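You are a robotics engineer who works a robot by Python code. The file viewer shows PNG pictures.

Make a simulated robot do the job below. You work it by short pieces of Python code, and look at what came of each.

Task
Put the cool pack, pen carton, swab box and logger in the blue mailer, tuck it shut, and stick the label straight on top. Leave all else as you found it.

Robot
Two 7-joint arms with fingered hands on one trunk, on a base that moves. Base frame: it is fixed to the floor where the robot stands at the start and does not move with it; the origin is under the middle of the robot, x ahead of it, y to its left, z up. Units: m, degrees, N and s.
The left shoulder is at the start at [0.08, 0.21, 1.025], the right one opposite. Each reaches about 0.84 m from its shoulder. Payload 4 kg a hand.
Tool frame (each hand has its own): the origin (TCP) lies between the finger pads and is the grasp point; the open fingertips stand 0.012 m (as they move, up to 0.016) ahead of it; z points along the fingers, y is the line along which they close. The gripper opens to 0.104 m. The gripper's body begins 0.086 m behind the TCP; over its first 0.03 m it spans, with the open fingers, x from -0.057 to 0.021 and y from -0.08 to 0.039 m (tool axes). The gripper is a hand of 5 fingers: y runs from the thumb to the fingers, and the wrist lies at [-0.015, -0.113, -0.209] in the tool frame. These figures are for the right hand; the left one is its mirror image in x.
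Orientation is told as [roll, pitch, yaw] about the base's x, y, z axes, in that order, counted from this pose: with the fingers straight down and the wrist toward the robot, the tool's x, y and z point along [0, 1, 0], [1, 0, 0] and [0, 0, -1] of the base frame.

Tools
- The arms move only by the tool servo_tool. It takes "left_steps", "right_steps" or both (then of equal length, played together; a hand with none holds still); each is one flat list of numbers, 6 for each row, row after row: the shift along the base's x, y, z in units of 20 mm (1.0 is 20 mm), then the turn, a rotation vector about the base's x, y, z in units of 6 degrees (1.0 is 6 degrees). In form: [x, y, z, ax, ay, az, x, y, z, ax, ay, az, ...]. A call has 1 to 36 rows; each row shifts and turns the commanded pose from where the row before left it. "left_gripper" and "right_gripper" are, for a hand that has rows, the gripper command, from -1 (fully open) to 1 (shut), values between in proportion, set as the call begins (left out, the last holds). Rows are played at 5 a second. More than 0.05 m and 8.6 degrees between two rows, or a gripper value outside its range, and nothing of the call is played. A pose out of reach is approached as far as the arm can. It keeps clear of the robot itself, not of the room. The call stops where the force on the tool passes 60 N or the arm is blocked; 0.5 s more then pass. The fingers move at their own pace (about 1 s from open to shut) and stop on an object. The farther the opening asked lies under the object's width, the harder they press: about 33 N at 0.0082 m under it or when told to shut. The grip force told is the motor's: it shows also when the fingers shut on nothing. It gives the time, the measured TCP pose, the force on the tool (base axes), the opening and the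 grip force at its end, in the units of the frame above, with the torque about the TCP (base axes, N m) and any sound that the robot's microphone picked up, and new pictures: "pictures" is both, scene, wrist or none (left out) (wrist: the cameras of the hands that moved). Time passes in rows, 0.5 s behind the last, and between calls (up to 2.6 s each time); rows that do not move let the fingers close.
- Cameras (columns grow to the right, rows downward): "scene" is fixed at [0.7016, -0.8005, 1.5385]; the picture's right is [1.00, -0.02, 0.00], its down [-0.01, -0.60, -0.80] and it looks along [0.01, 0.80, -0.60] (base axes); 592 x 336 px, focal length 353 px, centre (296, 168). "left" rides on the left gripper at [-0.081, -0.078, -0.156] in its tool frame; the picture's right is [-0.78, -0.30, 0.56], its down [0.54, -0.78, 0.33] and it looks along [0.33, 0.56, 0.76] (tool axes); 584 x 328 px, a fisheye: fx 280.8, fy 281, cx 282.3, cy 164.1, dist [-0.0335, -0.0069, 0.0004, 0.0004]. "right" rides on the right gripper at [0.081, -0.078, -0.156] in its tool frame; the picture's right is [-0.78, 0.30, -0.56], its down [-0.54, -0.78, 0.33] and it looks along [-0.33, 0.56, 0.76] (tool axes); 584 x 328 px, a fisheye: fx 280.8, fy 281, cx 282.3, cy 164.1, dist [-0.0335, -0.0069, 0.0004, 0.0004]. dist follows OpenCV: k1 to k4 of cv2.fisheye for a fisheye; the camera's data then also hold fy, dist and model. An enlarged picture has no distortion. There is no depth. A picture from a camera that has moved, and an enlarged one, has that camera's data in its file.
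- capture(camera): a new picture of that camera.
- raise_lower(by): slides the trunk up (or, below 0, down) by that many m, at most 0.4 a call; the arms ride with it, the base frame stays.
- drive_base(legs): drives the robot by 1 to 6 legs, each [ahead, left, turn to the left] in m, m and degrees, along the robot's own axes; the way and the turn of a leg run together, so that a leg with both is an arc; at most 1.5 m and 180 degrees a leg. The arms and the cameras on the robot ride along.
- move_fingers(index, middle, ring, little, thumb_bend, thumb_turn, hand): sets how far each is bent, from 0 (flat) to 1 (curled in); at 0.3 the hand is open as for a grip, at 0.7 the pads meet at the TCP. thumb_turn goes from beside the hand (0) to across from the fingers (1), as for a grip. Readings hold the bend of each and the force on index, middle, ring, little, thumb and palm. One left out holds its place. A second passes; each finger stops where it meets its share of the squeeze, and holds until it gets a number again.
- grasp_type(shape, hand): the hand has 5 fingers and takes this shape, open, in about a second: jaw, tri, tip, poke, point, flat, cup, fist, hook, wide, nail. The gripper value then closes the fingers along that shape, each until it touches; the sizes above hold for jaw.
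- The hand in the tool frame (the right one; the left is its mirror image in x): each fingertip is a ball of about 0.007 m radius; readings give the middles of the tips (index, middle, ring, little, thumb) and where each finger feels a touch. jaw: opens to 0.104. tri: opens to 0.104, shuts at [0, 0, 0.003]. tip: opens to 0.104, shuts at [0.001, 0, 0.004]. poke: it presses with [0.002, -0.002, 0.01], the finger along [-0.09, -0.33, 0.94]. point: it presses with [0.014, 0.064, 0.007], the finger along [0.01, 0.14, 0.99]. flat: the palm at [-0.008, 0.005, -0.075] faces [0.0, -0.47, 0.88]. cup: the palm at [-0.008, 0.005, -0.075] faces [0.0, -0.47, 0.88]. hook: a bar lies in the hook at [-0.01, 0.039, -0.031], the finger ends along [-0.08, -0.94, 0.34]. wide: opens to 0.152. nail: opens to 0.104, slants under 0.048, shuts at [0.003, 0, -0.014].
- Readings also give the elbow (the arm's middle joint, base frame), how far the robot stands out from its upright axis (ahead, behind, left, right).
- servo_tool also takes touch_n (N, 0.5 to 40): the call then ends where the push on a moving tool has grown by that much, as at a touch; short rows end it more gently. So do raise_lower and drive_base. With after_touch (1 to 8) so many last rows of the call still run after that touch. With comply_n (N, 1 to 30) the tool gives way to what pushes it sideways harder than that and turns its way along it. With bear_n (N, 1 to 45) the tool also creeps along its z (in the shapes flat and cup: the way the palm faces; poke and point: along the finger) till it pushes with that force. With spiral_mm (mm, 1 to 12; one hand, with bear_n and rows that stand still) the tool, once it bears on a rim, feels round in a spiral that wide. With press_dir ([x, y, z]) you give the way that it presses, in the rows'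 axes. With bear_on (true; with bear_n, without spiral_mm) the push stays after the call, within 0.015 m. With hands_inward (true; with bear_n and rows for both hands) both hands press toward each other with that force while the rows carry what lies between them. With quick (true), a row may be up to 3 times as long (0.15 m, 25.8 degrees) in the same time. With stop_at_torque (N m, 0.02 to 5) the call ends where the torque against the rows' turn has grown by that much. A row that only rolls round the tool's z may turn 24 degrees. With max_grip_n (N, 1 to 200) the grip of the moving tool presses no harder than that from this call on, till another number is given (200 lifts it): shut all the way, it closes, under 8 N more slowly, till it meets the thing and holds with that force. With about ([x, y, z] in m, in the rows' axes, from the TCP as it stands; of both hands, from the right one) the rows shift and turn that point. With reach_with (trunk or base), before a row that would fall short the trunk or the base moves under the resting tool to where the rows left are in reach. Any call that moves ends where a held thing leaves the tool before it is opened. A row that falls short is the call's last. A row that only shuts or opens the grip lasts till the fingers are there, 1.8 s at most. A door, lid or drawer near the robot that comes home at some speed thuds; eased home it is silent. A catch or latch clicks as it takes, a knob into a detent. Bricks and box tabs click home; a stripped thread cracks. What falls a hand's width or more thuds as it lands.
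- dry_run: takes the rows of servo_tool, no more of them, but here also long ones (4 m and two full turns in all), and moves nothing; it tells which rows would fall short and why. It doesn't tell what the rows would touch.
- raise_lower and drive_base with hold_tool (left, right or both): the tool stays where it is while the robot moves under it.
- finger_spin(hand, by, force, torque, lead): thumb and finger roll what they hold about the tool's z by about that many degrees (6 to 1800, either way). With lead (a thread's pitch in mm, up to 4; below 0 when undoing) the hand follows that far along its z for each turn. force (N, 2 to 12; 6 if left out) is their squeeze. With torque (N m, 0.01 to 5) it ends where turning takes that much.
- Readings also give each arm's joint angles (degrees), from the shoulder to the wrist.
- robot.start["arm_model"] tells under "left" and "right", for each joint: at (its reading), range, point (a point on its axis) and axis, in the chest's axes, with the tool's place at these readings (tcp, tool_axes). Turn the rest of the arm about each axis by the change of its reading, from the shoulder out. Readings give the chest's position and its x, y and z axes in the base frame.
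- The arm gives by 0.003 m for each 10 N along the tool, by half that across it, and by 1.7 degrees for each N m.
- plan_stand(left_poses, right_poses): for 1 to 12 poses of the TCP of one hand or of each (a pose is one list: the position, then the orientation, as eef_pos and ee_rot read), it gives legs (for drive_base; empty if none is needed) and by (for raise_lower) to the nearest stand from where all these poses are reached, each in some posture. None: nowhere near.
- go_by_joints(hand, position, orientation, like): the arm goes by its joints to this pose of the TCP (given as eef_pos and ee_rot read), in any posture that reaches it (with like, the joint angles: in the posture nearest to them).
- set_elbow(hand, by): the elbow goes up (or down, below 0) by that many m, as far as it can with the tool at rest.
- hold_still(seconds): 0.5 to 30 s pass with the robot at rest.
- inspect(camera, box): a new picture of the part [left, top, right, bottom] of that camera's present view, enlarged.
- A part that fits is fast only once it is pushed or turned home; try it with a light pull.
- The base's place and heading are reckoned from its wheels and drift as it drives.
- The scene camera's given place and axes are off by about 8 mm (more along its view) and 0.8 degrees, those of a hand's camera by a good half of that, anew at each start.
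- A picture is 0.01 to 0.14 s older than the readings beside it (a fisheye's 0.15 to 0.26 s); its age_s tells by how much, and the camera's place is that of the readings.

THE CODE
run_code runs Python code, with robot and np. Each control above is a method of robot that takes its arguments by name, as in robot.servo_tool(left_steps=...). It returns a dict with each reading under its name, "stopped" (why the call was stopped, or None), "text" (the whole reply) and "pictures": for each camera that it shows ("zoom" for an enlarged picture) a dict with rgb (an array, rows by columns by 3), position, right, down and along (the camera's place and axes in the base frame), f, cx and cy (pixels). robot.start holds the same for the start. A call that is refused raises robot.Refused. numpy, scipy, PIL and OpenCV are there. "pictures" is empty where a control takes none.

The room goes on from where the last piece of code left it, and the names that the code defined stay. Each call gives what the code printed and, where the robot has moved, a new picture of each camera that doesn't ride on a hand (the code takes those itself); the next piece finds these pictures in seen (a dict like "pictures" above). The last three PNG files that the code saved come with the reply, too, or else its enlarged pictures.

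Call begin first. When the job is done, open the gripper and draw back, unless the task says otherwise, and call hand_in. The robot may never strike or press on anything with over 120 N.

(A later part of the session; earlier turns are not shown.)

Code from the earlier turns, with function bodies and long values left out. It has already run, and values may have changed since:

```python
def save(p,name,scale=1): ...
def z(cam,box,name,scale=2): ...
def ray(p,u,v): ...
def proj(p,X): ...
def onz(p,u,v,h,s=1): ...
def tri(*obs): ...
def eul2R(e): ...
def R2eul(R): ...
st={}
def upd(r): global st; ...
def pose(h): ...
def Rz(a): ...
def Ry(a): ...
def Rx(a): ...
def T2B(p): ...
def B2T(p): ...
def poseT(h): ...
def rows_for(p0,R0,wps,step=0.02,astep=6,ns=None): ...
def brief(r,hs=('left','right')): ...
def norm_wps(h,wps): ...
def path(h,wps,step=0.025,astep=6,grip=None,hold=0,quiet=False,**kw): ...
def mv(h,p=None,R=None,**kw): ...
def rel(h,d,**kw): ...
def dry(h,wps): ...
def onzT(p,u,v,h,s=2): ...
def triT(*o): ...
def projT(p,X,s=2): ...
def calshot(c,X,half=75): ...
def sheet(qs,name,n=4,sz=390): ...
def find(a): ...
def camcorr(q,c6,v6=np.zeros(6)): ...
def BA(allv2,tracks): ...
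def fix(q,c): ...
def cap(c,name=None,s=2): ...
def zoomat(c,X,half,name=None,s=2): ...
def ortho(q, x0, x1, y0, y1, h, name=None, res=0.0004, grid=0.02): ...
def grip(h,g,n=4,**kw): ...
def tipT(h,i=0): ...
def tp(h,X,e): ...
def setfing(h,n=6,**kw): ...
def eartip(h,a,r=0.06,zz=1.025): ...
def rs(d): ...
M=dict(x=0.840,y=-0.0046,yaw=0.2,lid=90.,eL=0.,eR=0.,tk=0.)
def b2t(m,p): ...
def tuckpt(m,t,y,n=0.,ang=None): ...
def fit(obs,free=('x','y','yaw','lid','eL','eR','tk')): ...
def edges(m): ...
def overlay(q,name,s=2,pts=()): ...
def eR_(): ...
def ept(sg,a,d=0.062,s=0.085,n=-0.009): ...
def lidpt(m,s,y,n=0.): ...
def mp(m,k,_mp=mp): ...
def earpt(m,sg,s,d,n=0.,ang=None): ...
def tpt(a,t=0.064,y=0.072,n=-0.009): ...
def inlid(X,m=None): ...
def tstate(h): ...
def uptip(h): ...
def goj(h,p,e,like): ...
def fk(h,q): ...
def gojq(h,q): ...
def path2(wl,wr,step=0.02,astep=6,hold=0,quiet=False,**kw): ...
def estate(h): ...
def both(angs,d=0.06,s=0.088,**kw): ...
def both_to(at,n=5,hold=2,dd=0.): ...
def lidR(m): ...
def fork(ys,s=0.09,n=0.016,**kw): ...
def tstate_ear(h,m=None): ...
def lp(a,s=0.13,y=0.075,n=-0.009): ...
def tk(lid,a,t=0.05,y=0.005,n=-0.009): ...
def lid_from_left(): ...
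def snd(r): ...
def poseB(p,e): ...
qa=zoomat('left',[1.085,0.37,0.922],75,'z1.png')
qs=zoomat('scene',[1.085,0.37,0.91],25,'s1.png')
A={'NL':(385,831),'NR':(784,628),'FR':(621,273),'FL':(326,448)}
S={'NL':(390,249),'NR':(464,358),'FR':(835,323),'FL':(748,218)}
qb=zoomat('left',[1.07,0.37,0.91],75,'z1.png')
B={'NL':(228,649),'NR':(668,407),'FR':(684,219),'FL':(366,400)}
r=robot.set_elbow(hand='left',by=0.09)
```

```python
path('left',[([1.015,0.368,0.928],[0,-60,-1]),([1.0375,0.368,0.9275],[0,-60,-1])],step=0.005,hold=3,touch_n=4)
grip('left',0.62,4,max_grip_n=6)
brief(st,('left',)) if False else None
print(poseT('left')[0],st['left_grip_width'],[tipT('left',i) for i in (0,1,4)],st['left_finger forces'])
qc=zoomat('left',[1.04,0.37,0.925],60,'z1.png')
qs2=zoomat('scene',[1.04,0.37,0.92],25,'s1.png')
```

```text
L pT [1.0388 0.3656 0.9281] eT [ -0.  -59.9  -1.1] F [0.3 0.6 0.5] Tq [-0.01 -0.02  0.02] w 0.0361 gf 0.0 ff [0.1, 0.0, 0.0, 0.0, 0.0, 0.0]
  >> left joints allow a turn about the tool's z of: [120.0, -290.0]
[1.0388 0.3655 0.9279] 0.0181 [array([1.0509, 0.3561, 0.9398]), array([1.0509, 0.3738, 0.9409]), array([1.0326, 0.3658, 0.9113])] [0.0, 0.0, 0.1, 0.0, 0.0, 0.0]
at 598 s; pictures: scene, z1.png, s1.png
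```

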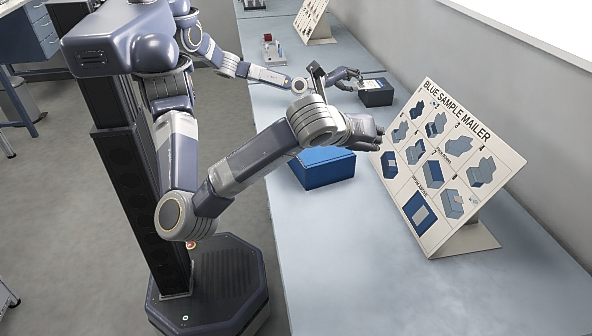

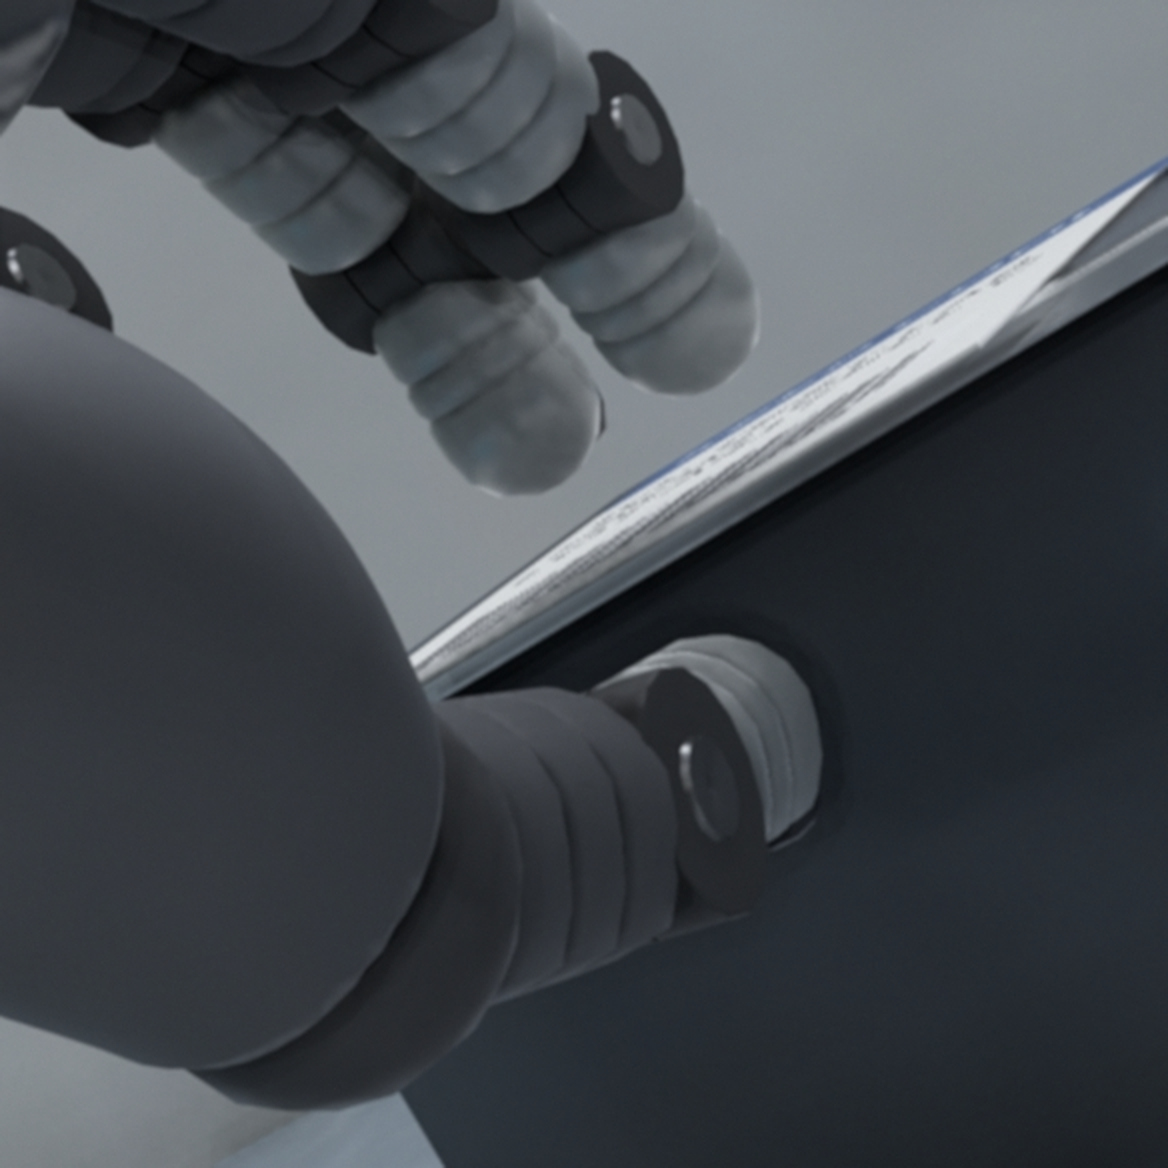

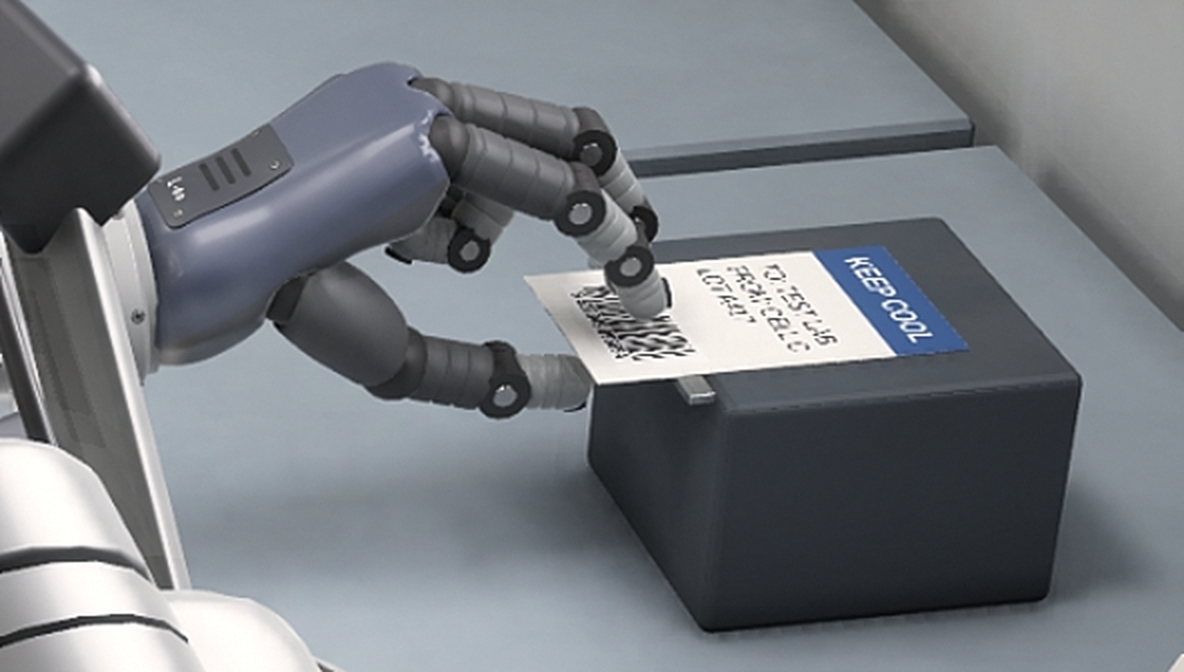

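```python
path('left',[([1.0378,0.368,0.9285],[0,-60,-1])],step=0.005,hold=3)
for g in (0.8,1.0):
    r=grip('left',g,5,max_grip_n=6)
    print(g,poseT('left')[0],st['left_grip_width'],st['left_grip_force'],[tipT('left',i) for i in (0,1,4)],st['left_finger forces'],snd(r))
qc=zoomat('left',[1.04,0.37,0.925],60,'z1.png')
qs2=zoomat('scene',[1.04,0.37,0.92],25,'s1.png')
```

```text
L pT [1.0384 0.3692 0.9273] eT [ -0.1 -60.2  -0.5] F [-0.1 -0.2 -0.1] Tq [-0.01 -0.02  0.03] w 0.0182 gf 0.1 ff [0.0, 0.0, 0.1, 0.1, 0.0, 0.0]
  >> left joints allow a turn about the tool's z of: [120.0, -290.0]
0.8 [1.0384 0.3692 0.9273] 0.0091 0.0 [array([1.0488, 0.3601, 0.9351]), array([1.048 , 0.3779, 0.9355]), array([1.0338, 0.3697, 0.9135])] [0.0, 0.0, 0.1, 0.1, 0.0, 0.0] []
1.0 [1.0379 0.369  0.9278] 0.0005 6.3 [array([1.0448, 0.3598, 0.9308]), array([1.0434, 0.3781, 0.9325]), array([1.0363, 0.3694, 0.9193])] [4.8, 2.1, 0.0, 0.0, 5.9, 0.0] []
at 605 s; pictures: scene, z1.png, s1.png
```

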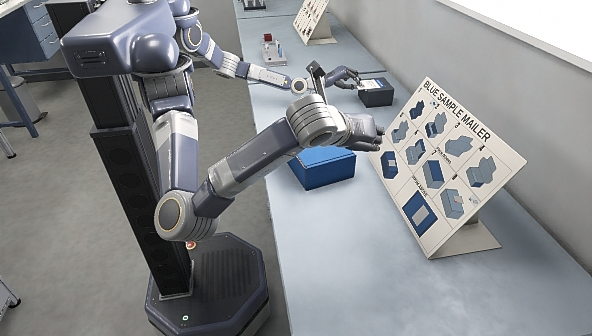

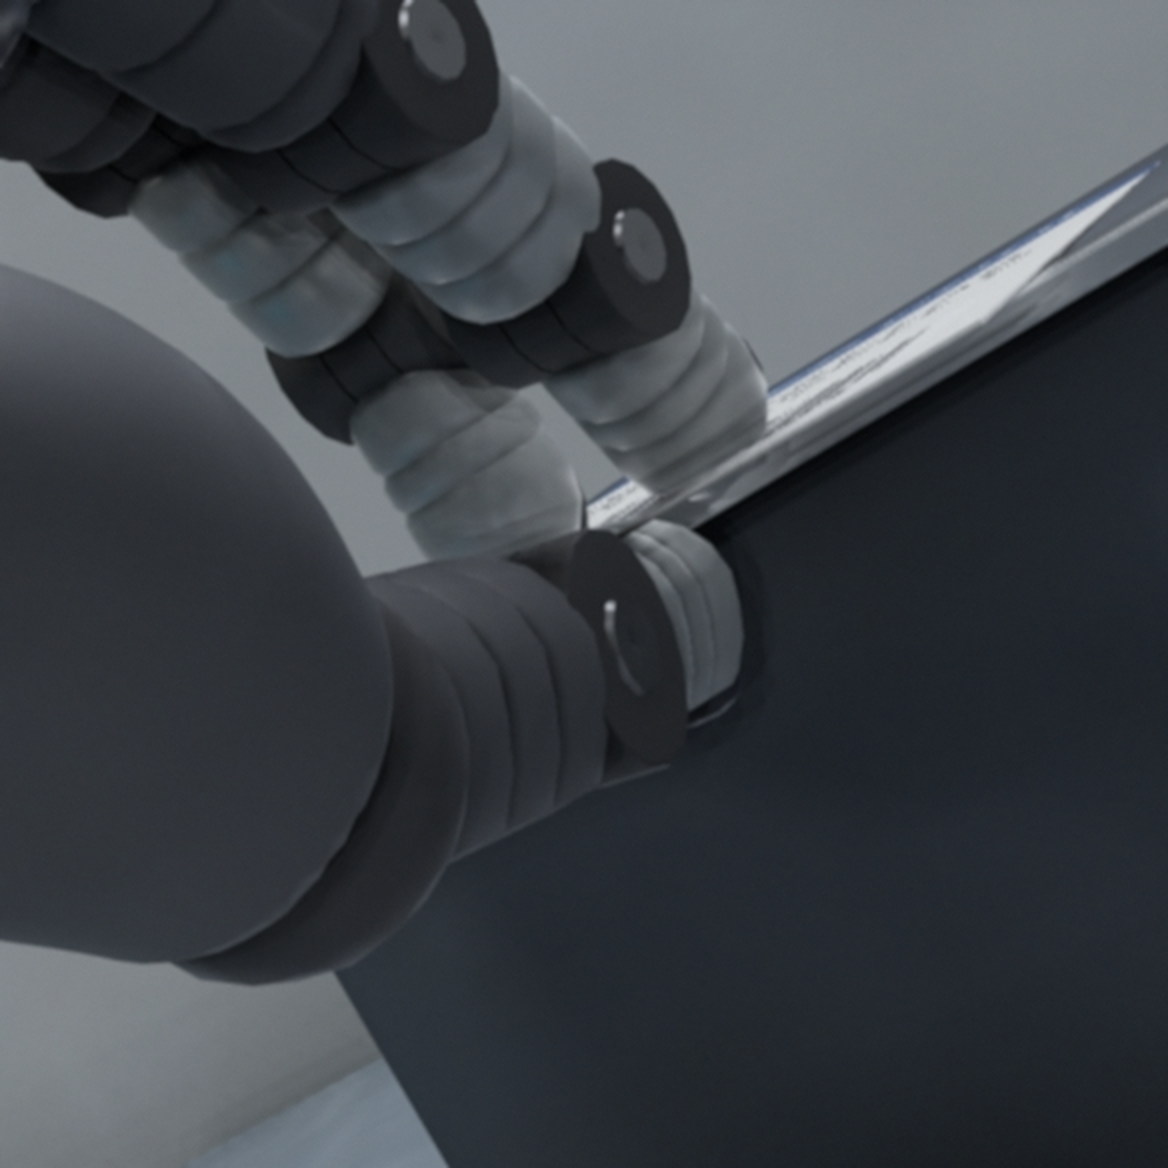

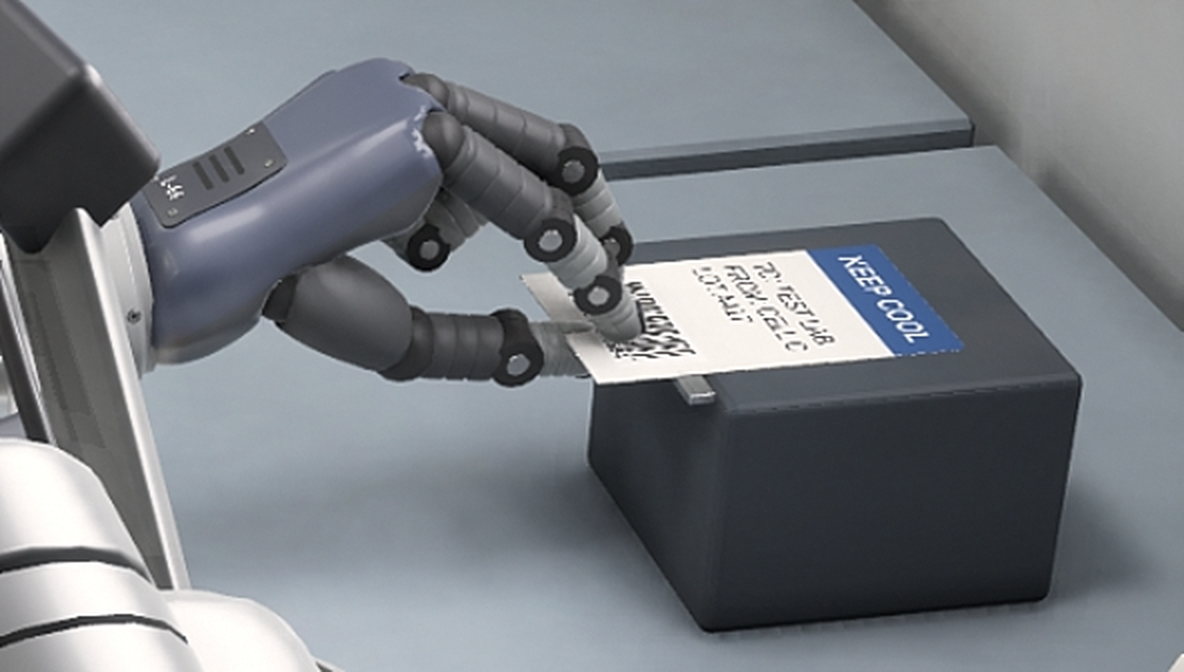

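```python
r=path('left',[([1.032,0.368,0.942],[0,-60,-1])],step=0.003,hold=2,touch_n=5)
print(st['left_grip_width'],[tipT('left',i) for i in (0,1,4)],snd(r))
qs2=zoomat('scene',[1.06,0.37,0.92],25,'s1.png')
r=path('left',[([1.022,0.368,0.965],[0,-60,-1])],step=0.004,hold=2,touch_n=5)
print(st['left_grip_width'],[tipT('left',i) for i in (0,1,4)],snd(r))
qs3=zoomat('scene',[1.06,0.37,0.92],25,'s2.png')
qc=zoomat('left',[1.06,0.37,0.945],70,'z1.png')
```

```text
L pT [1.0311 0.3693 0.9436] eT [  0.1 -59.8  -1.6] F [-0.7  0.3  1.9] Tq [ 0.   -0.06  0.01] w 0.0 gf 5.6 ff [3.5, 1.5, 0.0, 0.0, 4.7, 0.1]
  >> left joints allow a turn about the tool's z of: [110.0, -290.0]
0.0 [array([1.0364, 0.3613, 0.9462]), array([1.0376, 0.3784, 0.9469]), array([1.0281, 0.3689, 0.9355])] []
L pT [1.0228 0.3676 0.9633] eT [  0.2 -59.8  -1.1] F [-0.4  0.4 -0.6] Tq [0.   0.01 0.01] w 0.0015 gf 6.3 ff [2.5, 1.7, 0.0, 0.1, 3.8, 0.1]
  >> left joints allow a turn about the tool's z of: [100.0, -290.0]
0.0015 [array([1.0285, 0.3598, 0.9649]), array([1.0284, 0.3765, 0.9669]), array([1.0216, 0.3672, 0.9558])] []
at 613 s; pictures: scene, s1.png, s2.png, z1.png
```

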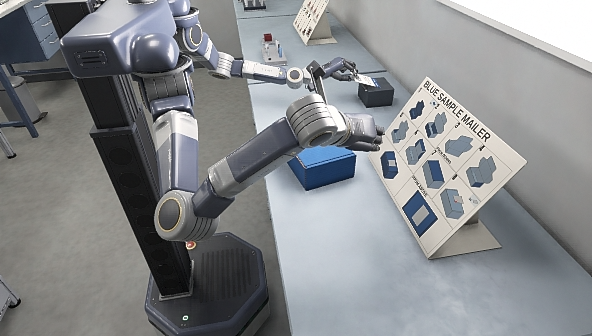

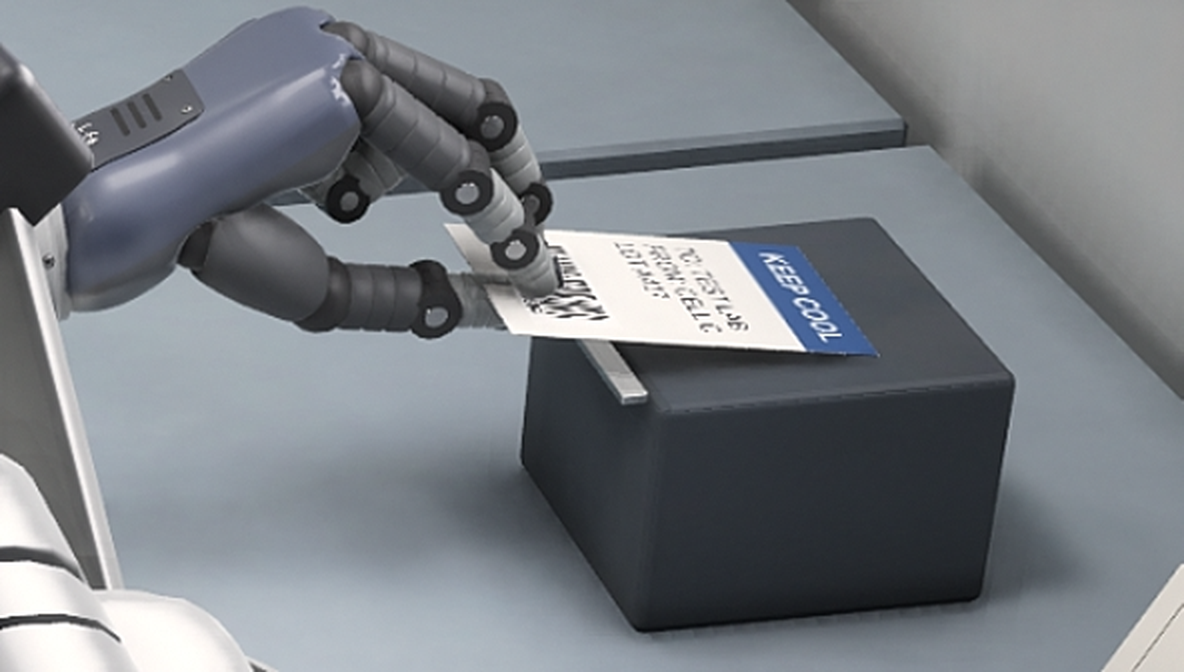

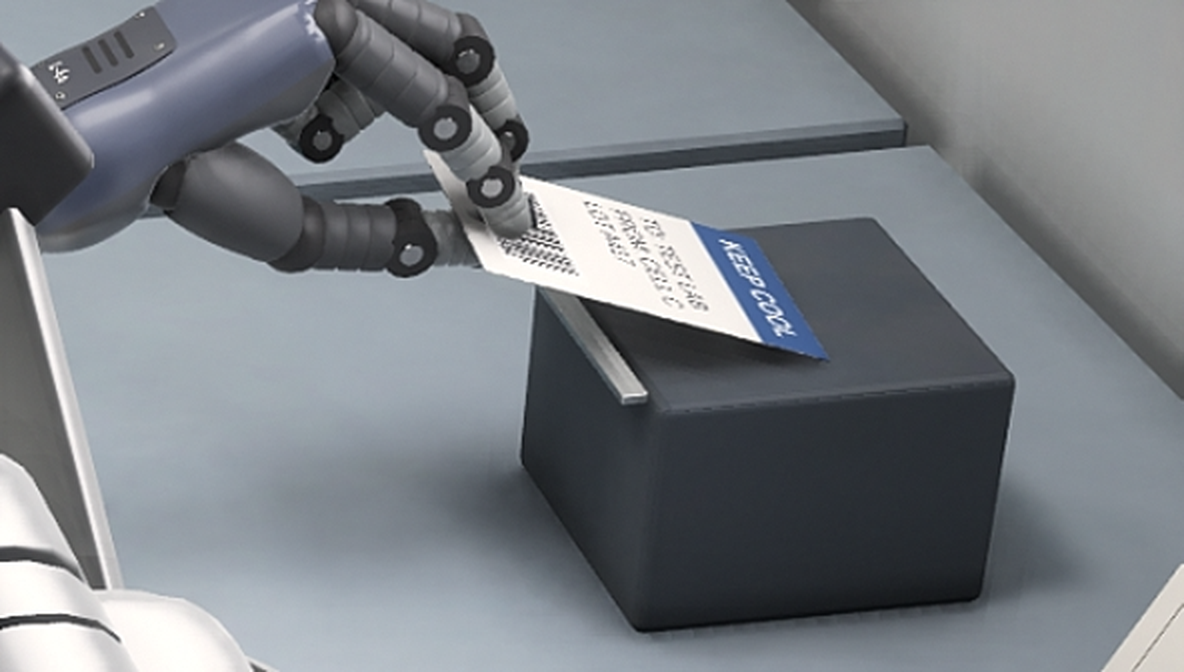

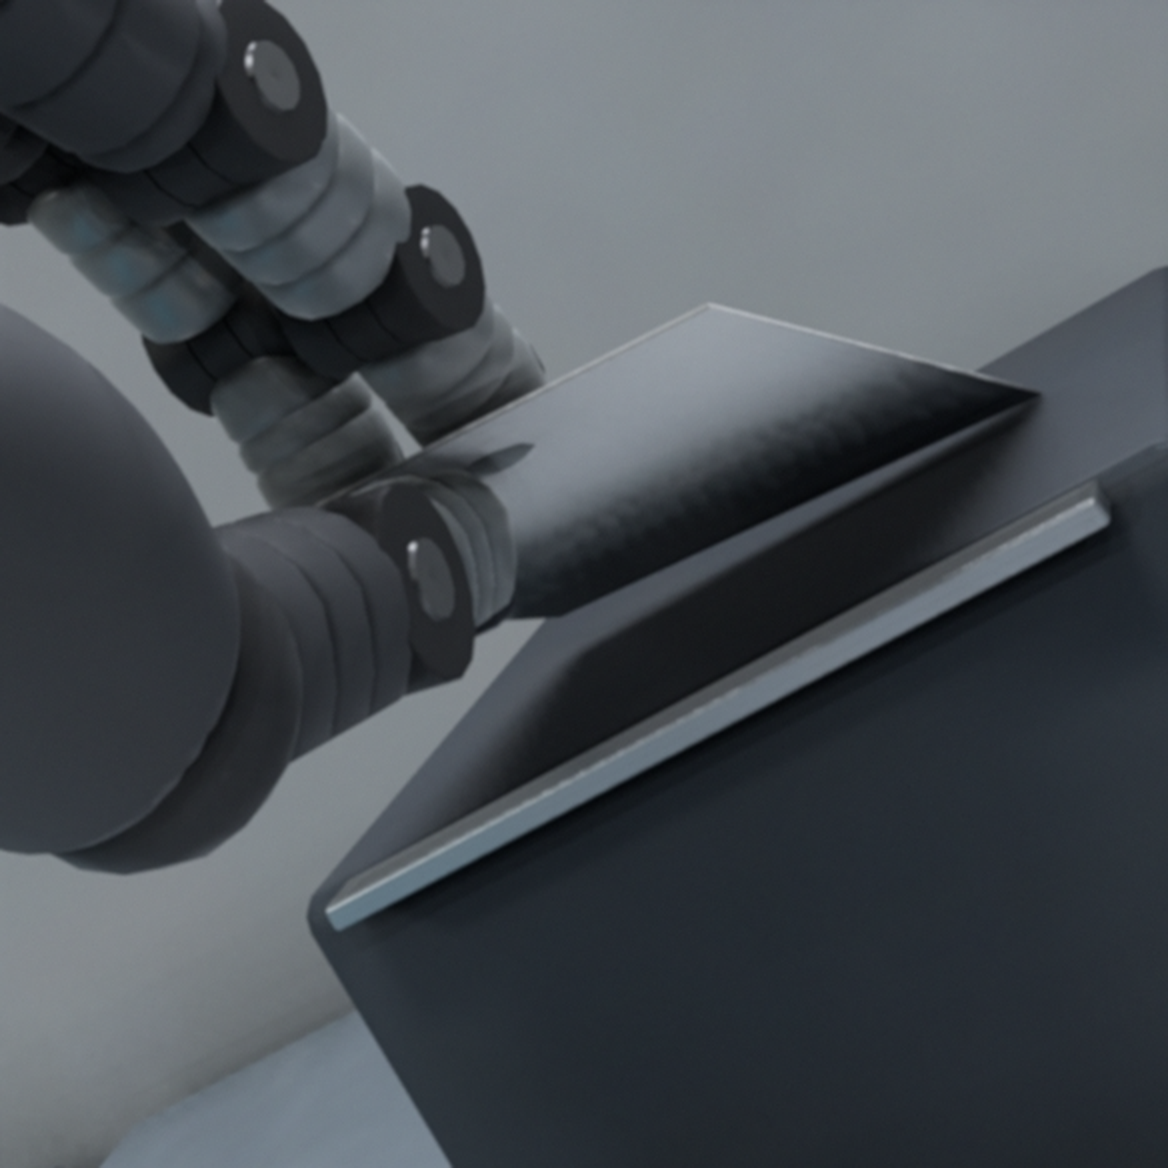

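```python
r=path('left',[([1.02,0.368,1.0],[0,-60,-1]),([1.0,0.368,1.04],[0,-60,-1])],step=0.005,hold=2)
print(st['left_grip_width'],[tipT('left',i) for i in (0,1,4)],snd(r))
qs3=zoomat('scene',[1.04,0.37,0.99],30,'s2.png')
qc=zoomat('left',[1.04,0.37,1.01],80,'z1.png')
```

```text
L pT [0.9986 0.3686 1.0406] eT [  0.1 -60.2  -1.1] F [-0.1 -0.2  0. ] Tq [ 0.02 -0.02 -0.02] w 0.0005 gf 5.8 ff [2.3, 1.9, 0.0, 0.1, 4.1, 0.0]
  >> left joints allow a turn about the tool's z of: [300.0, -280.0]
0.0005 [array([1.0037, 0.3605, 1.0421]), array([1.0041, 0.3774, 1.0442]), array([0.9974, 0.3681, 1.0331])] []
at 620 s; pictures: scene, s2.png, z1.png
```

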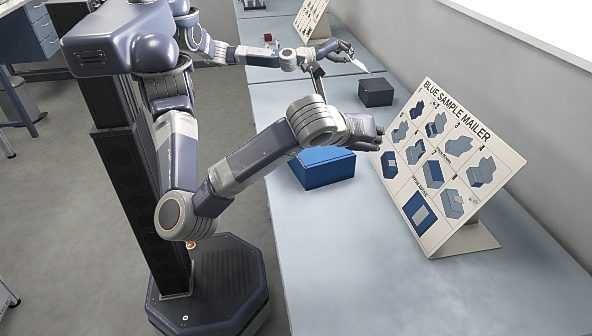

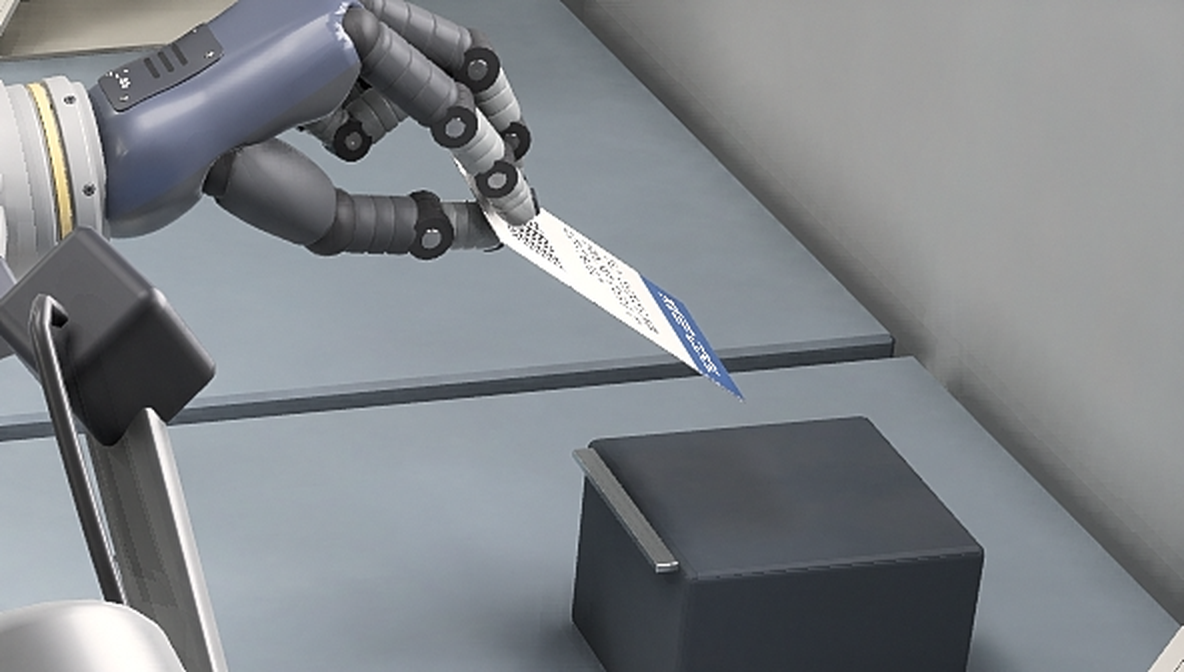

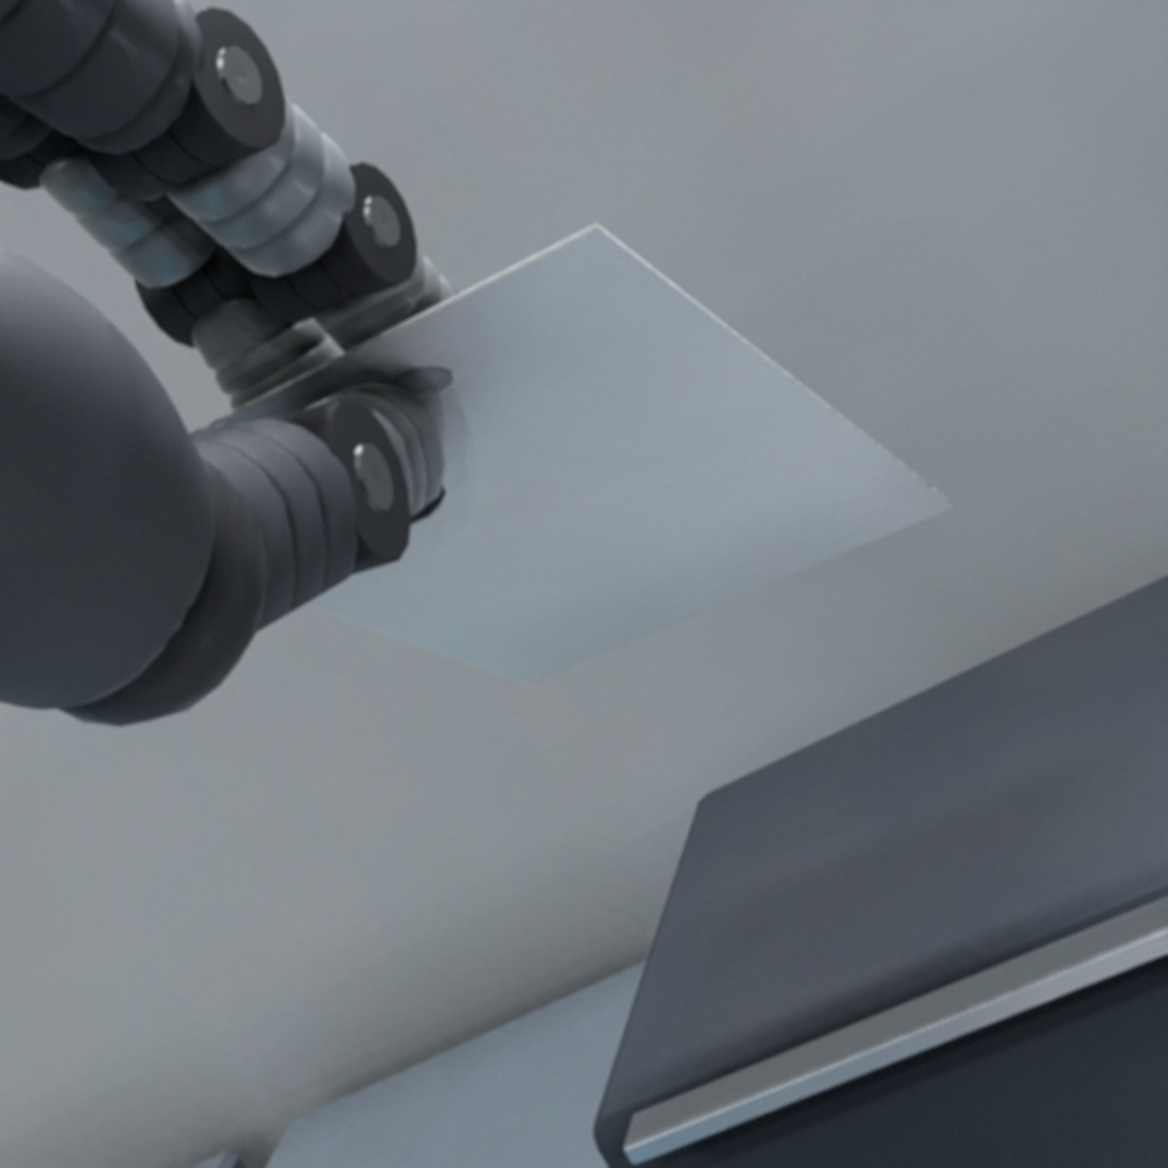

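```python
Lc={'NR':(597,224),'FR':(950,507),'FL':(530,684)}
Sc={'NR':(500,240),'FR':(744,401),'FL':(683,301)}
pL,RL=poseT('left')
for k in Lc:
    X,e=triT((qc,*Lc[k],2),(qs3,*Sc[k],2)); print(k,X,e,RL.T@(X-pL))
qr=cap('right','r1.png')
qb2=zoomat('right',[0.985,-0.27,0.90],70,'z1.png')
```

```text
NR [0.9897 0.3304 1.0405] [0.0012 0.0012] [-0.0383 -0.0041 -0.0071]
FR [1.0827 0.3327 0.9755] [0.001 0.001] [-0.0345 -0.0144  0.1059]
FL [1.0862 0.407  0.981 ] [0.0018 0.0018] [ 0.0398 -0.0086  0.1051]
at 623 s; pictures: r1.png, z1.png
```

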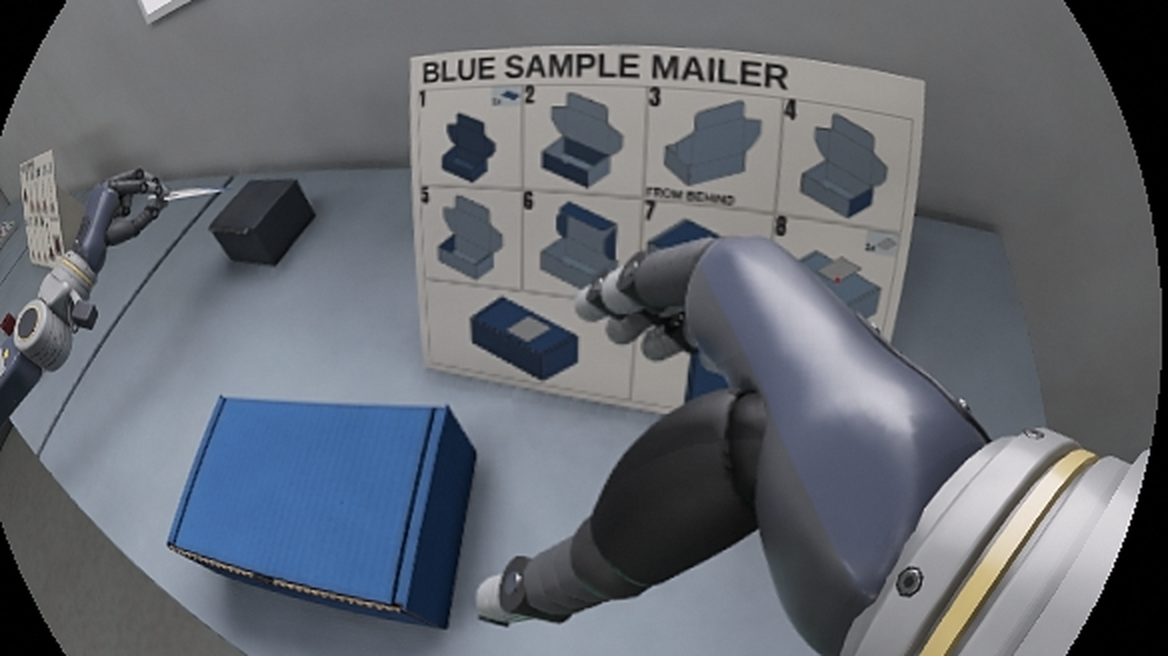

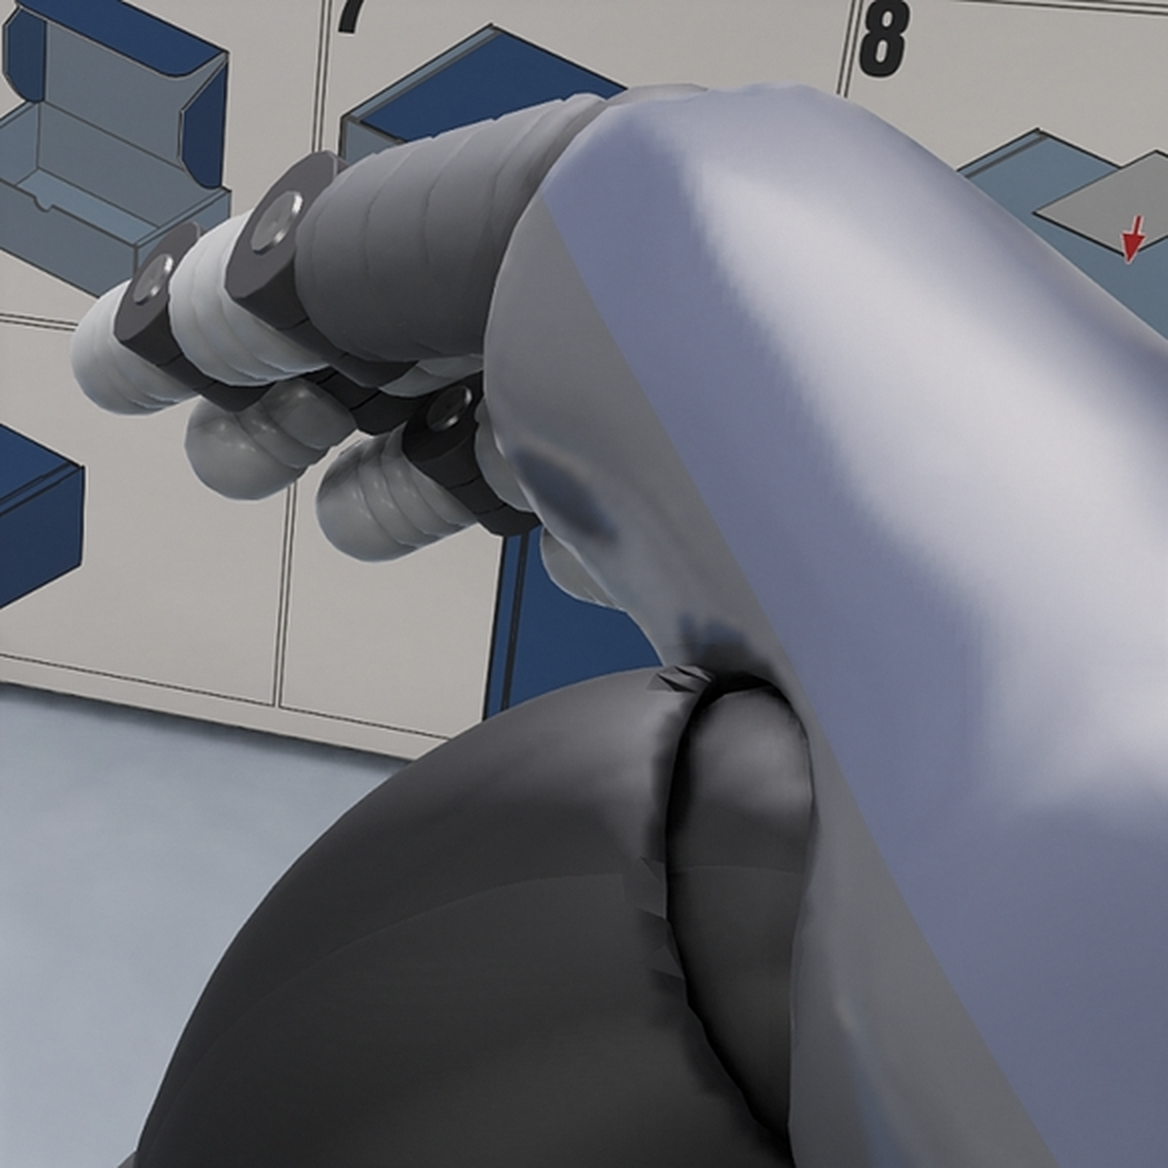

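```python
qb3=zoomat('scene',[0.985,-0.30,0.90],32,'z1.png')
```

```text
at 625 s; pictures: z1.png
```

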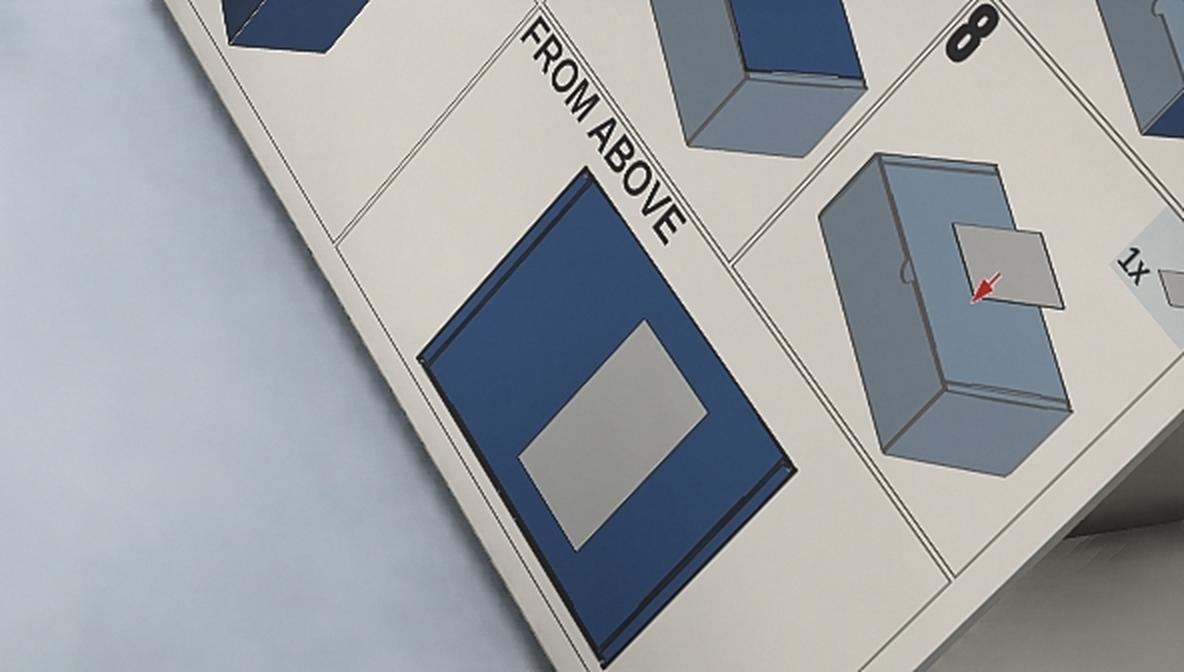

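```python
import cv2
src=np.float32([[586,167],[797,470],[603,668],[417,357]])  # BL(back-left), back-right, front-right, front-left
dst=np.float32([[0,0.123],[0,-0.123],[-0.159,-0.123],[-0.159,0.123]])
H=cv2.getPerspectiveTransform(src,dst)
lab=cv2.perspectiveTransform(np.float32([[[646,319],[709,412],[577,551],[518,457]]]),H)[0]
print(lab,lab.mean(0))
```

```text
[[-0.0225  0.0165]
 [-0.0227 -0.0574]
 [-0.1353 -0.0576]
 [-0.1361  0.0167]] [-0.0791 -0.0204]
at 625 s; pictures: none, as the robot has not moved
```

```python
r=robot.raise_lower(by=0.05);upd(r)
r=robot.drive_base(legs=[[-0.235,0,0],[0,-0.24,0]]);upd(r);print(r['stopped'],st['robot x, y, heading'],B2T(st['chest position']));brief(r,('left','right'))
print(st['left_joint angles'],st['left_fingertips'])
pT=b2t(M,[-0.127,-0.02,1.05]);print(pT)
print(dry('left',[(pT,[0,-60,12.8]),(pT-[0,0,0.10],[0,-58,12.8])])['text'][:300])
```

```text
None [0.1239, -0.1427, 9.1] [ 0.1001 -0.1623  1.2474]
L pT [0.7657 0.1299 1.09  ] eT [  0.2 -60.2  -1.1] F [-1.4 -0.3 -0.7] Tq [-0.01  0.03  0.  ] w 0.0001 gf 6.1 ff [2.1, 2.2, 0.0, 0.0, 4.4, 0.0]
R pT [ 0.5619 -0.4925  1.1602] eT [45.1 -0.2  0. ] F [0.2 0.5 0.4] Tq [-0.    0.04 -0.01] w 0.0941 gf 0.0 ff [0.0, 0.0, 0.0, 0.0, 0.0, 0.1]
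[65.9, 58.9, -92.1, 90.5, -51.5, -25.8, 109.1] [[-0.008, 0.0039, 0.0038], [0.0086, 0.0045, 0.0028], [0.0252, -0.0049, -0.0656], [0.0368, -0.0054, -0.0704], [-0.0005, -0.0071, 0.0027]]
[ 0.7326 -0.0277  1.05  ]
every row is in reach
left fingertips at the last pose, as now bent (base frame): [[0.736, 0.081, 0.951], [0.729, 0.096, 0.952], [0.665, 0.088, 0.98], [0.656, 0.097, 0.982], [0.726, 0.085, 0.943]]
every row is in reach
left fingertips at the last pose, as now bent (base frame): [[0.736, 0.081, 0.951], [0.729, 0.096, 0.952], [0.665, 0.088, 0.98], [0.656, 0.097, 0.982], [0.726, 0.085, 0.943]]
at 632 s; pictures: scene
```

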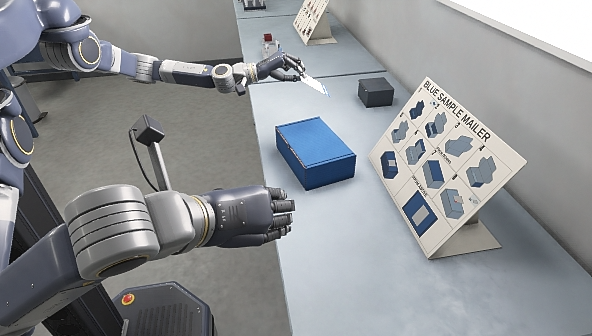

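```python
path('left',[([0.733,-0.028,1.06],[0,-60,12.8])],step=0.012,astep=2,hold=2)
print(st['left_joint angles'],B2T(st['left_elbow']),st['left_fingertips'])
r=robot.grasp_type(shape='point',hand='right');upd(r);uptip('right');print(st['right_fingertips'],st['right_bend'])
print(dry('right',[([0.72,-0.25,1.08],[45,0,5])])['text'][:200])
```

```text
L pT [ 0.7329 -0.0279  1.0595] eT [  0.2 -60.   12.3] F [ 0.6 -0.3  0.3] Tq [-0.01  0.02 -0.01] w 0.0001 gf 5.9 ff [2.3, 2.4, 0.0, 0.1, 4.8, 0.0]
  >> left joints allow a turn about the tool's z of: [80.0, -200.0]
[35.4, 46.9, -90.3, 93.2, -49.9, -69.3, 90.6] [0.3421 0.1964 1.0405] [[-0.0081, 0.0048, 0.0041], [0.0082, 0.0048, 0.0035], [0.0254, -0.0045, -0.0656], [0.0368, -0.0054, -0.0704], [-0.0005, -0.0071, 0.0027]]
[[0.014, 0.0637, 0.0002], [-0.0099, -0.0084, -0.0523], [-0.0252, -0.0094, -0.0564], [-0.0361, -0.0102, -0.0615], [0.0179, 0.0342, -0.0272]] [0.28, 0.97, 0.96, 0.97, 0.97, 0.59]
every row is in reach
right fingertips at the last pose, as now bent (base frame): [[0.81, -0.11, 1.09], [0.753, -0.18, 1.109], [0.754, -0.194, 1.102], [0.757, -0.205, 1.098], [0.785, -0.133, 1.111]]
every row is in reach
right fingertips at the last pose, as now bent (base frame): [[0.81, -0.11, 1.09], [0.753, -0.18, 1.109], [0.754, -0.194, 1.102], [0.757, -0.205, 1.098], [0.785, -0.133, 1.111]]
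at 639 s; pictures: scene
```

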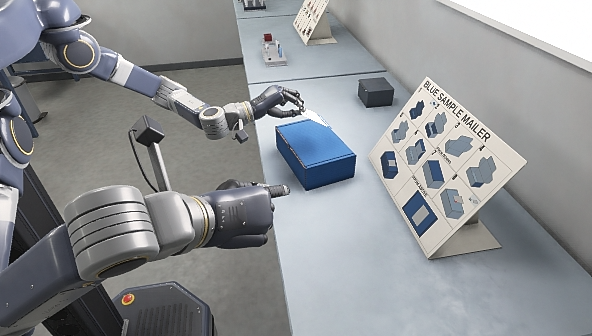

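```python
path('right',[([0.72,-0.25,1.08],[45,0,5])],step=0.02,hold=2)
print(st['right_joint angles'],B2T(st['right_elbow']))
qr=cap('right','r1.png')
qz=zoomat('right',[0.775,-0.01,0.96],115,'z1.png')
qs=zoomat('scene',[0.775,0,0.96],50,'s1.png')
```

```text
R pT [ 0.7215 -0.25    1.0794] eT [45.   0.   5.1] F [-0.3 -0.9  0. ] Tq [ 0.    0.   -0.05] w 0.0 gf 0.0 ff [0.0, 0.0, 0.1, 0.0, 0.0, 0.0]
  >> right joints allow a turn about the tool's z of: [120.0, -90.0]
[39.6, 64.2, -60.8, 77.2, 78.8, -57.9, 33.0] [ 0.374  -0.5515  1.1082]
at 643 s; pictures: scene, r1.png, z1.png, s1.png
```

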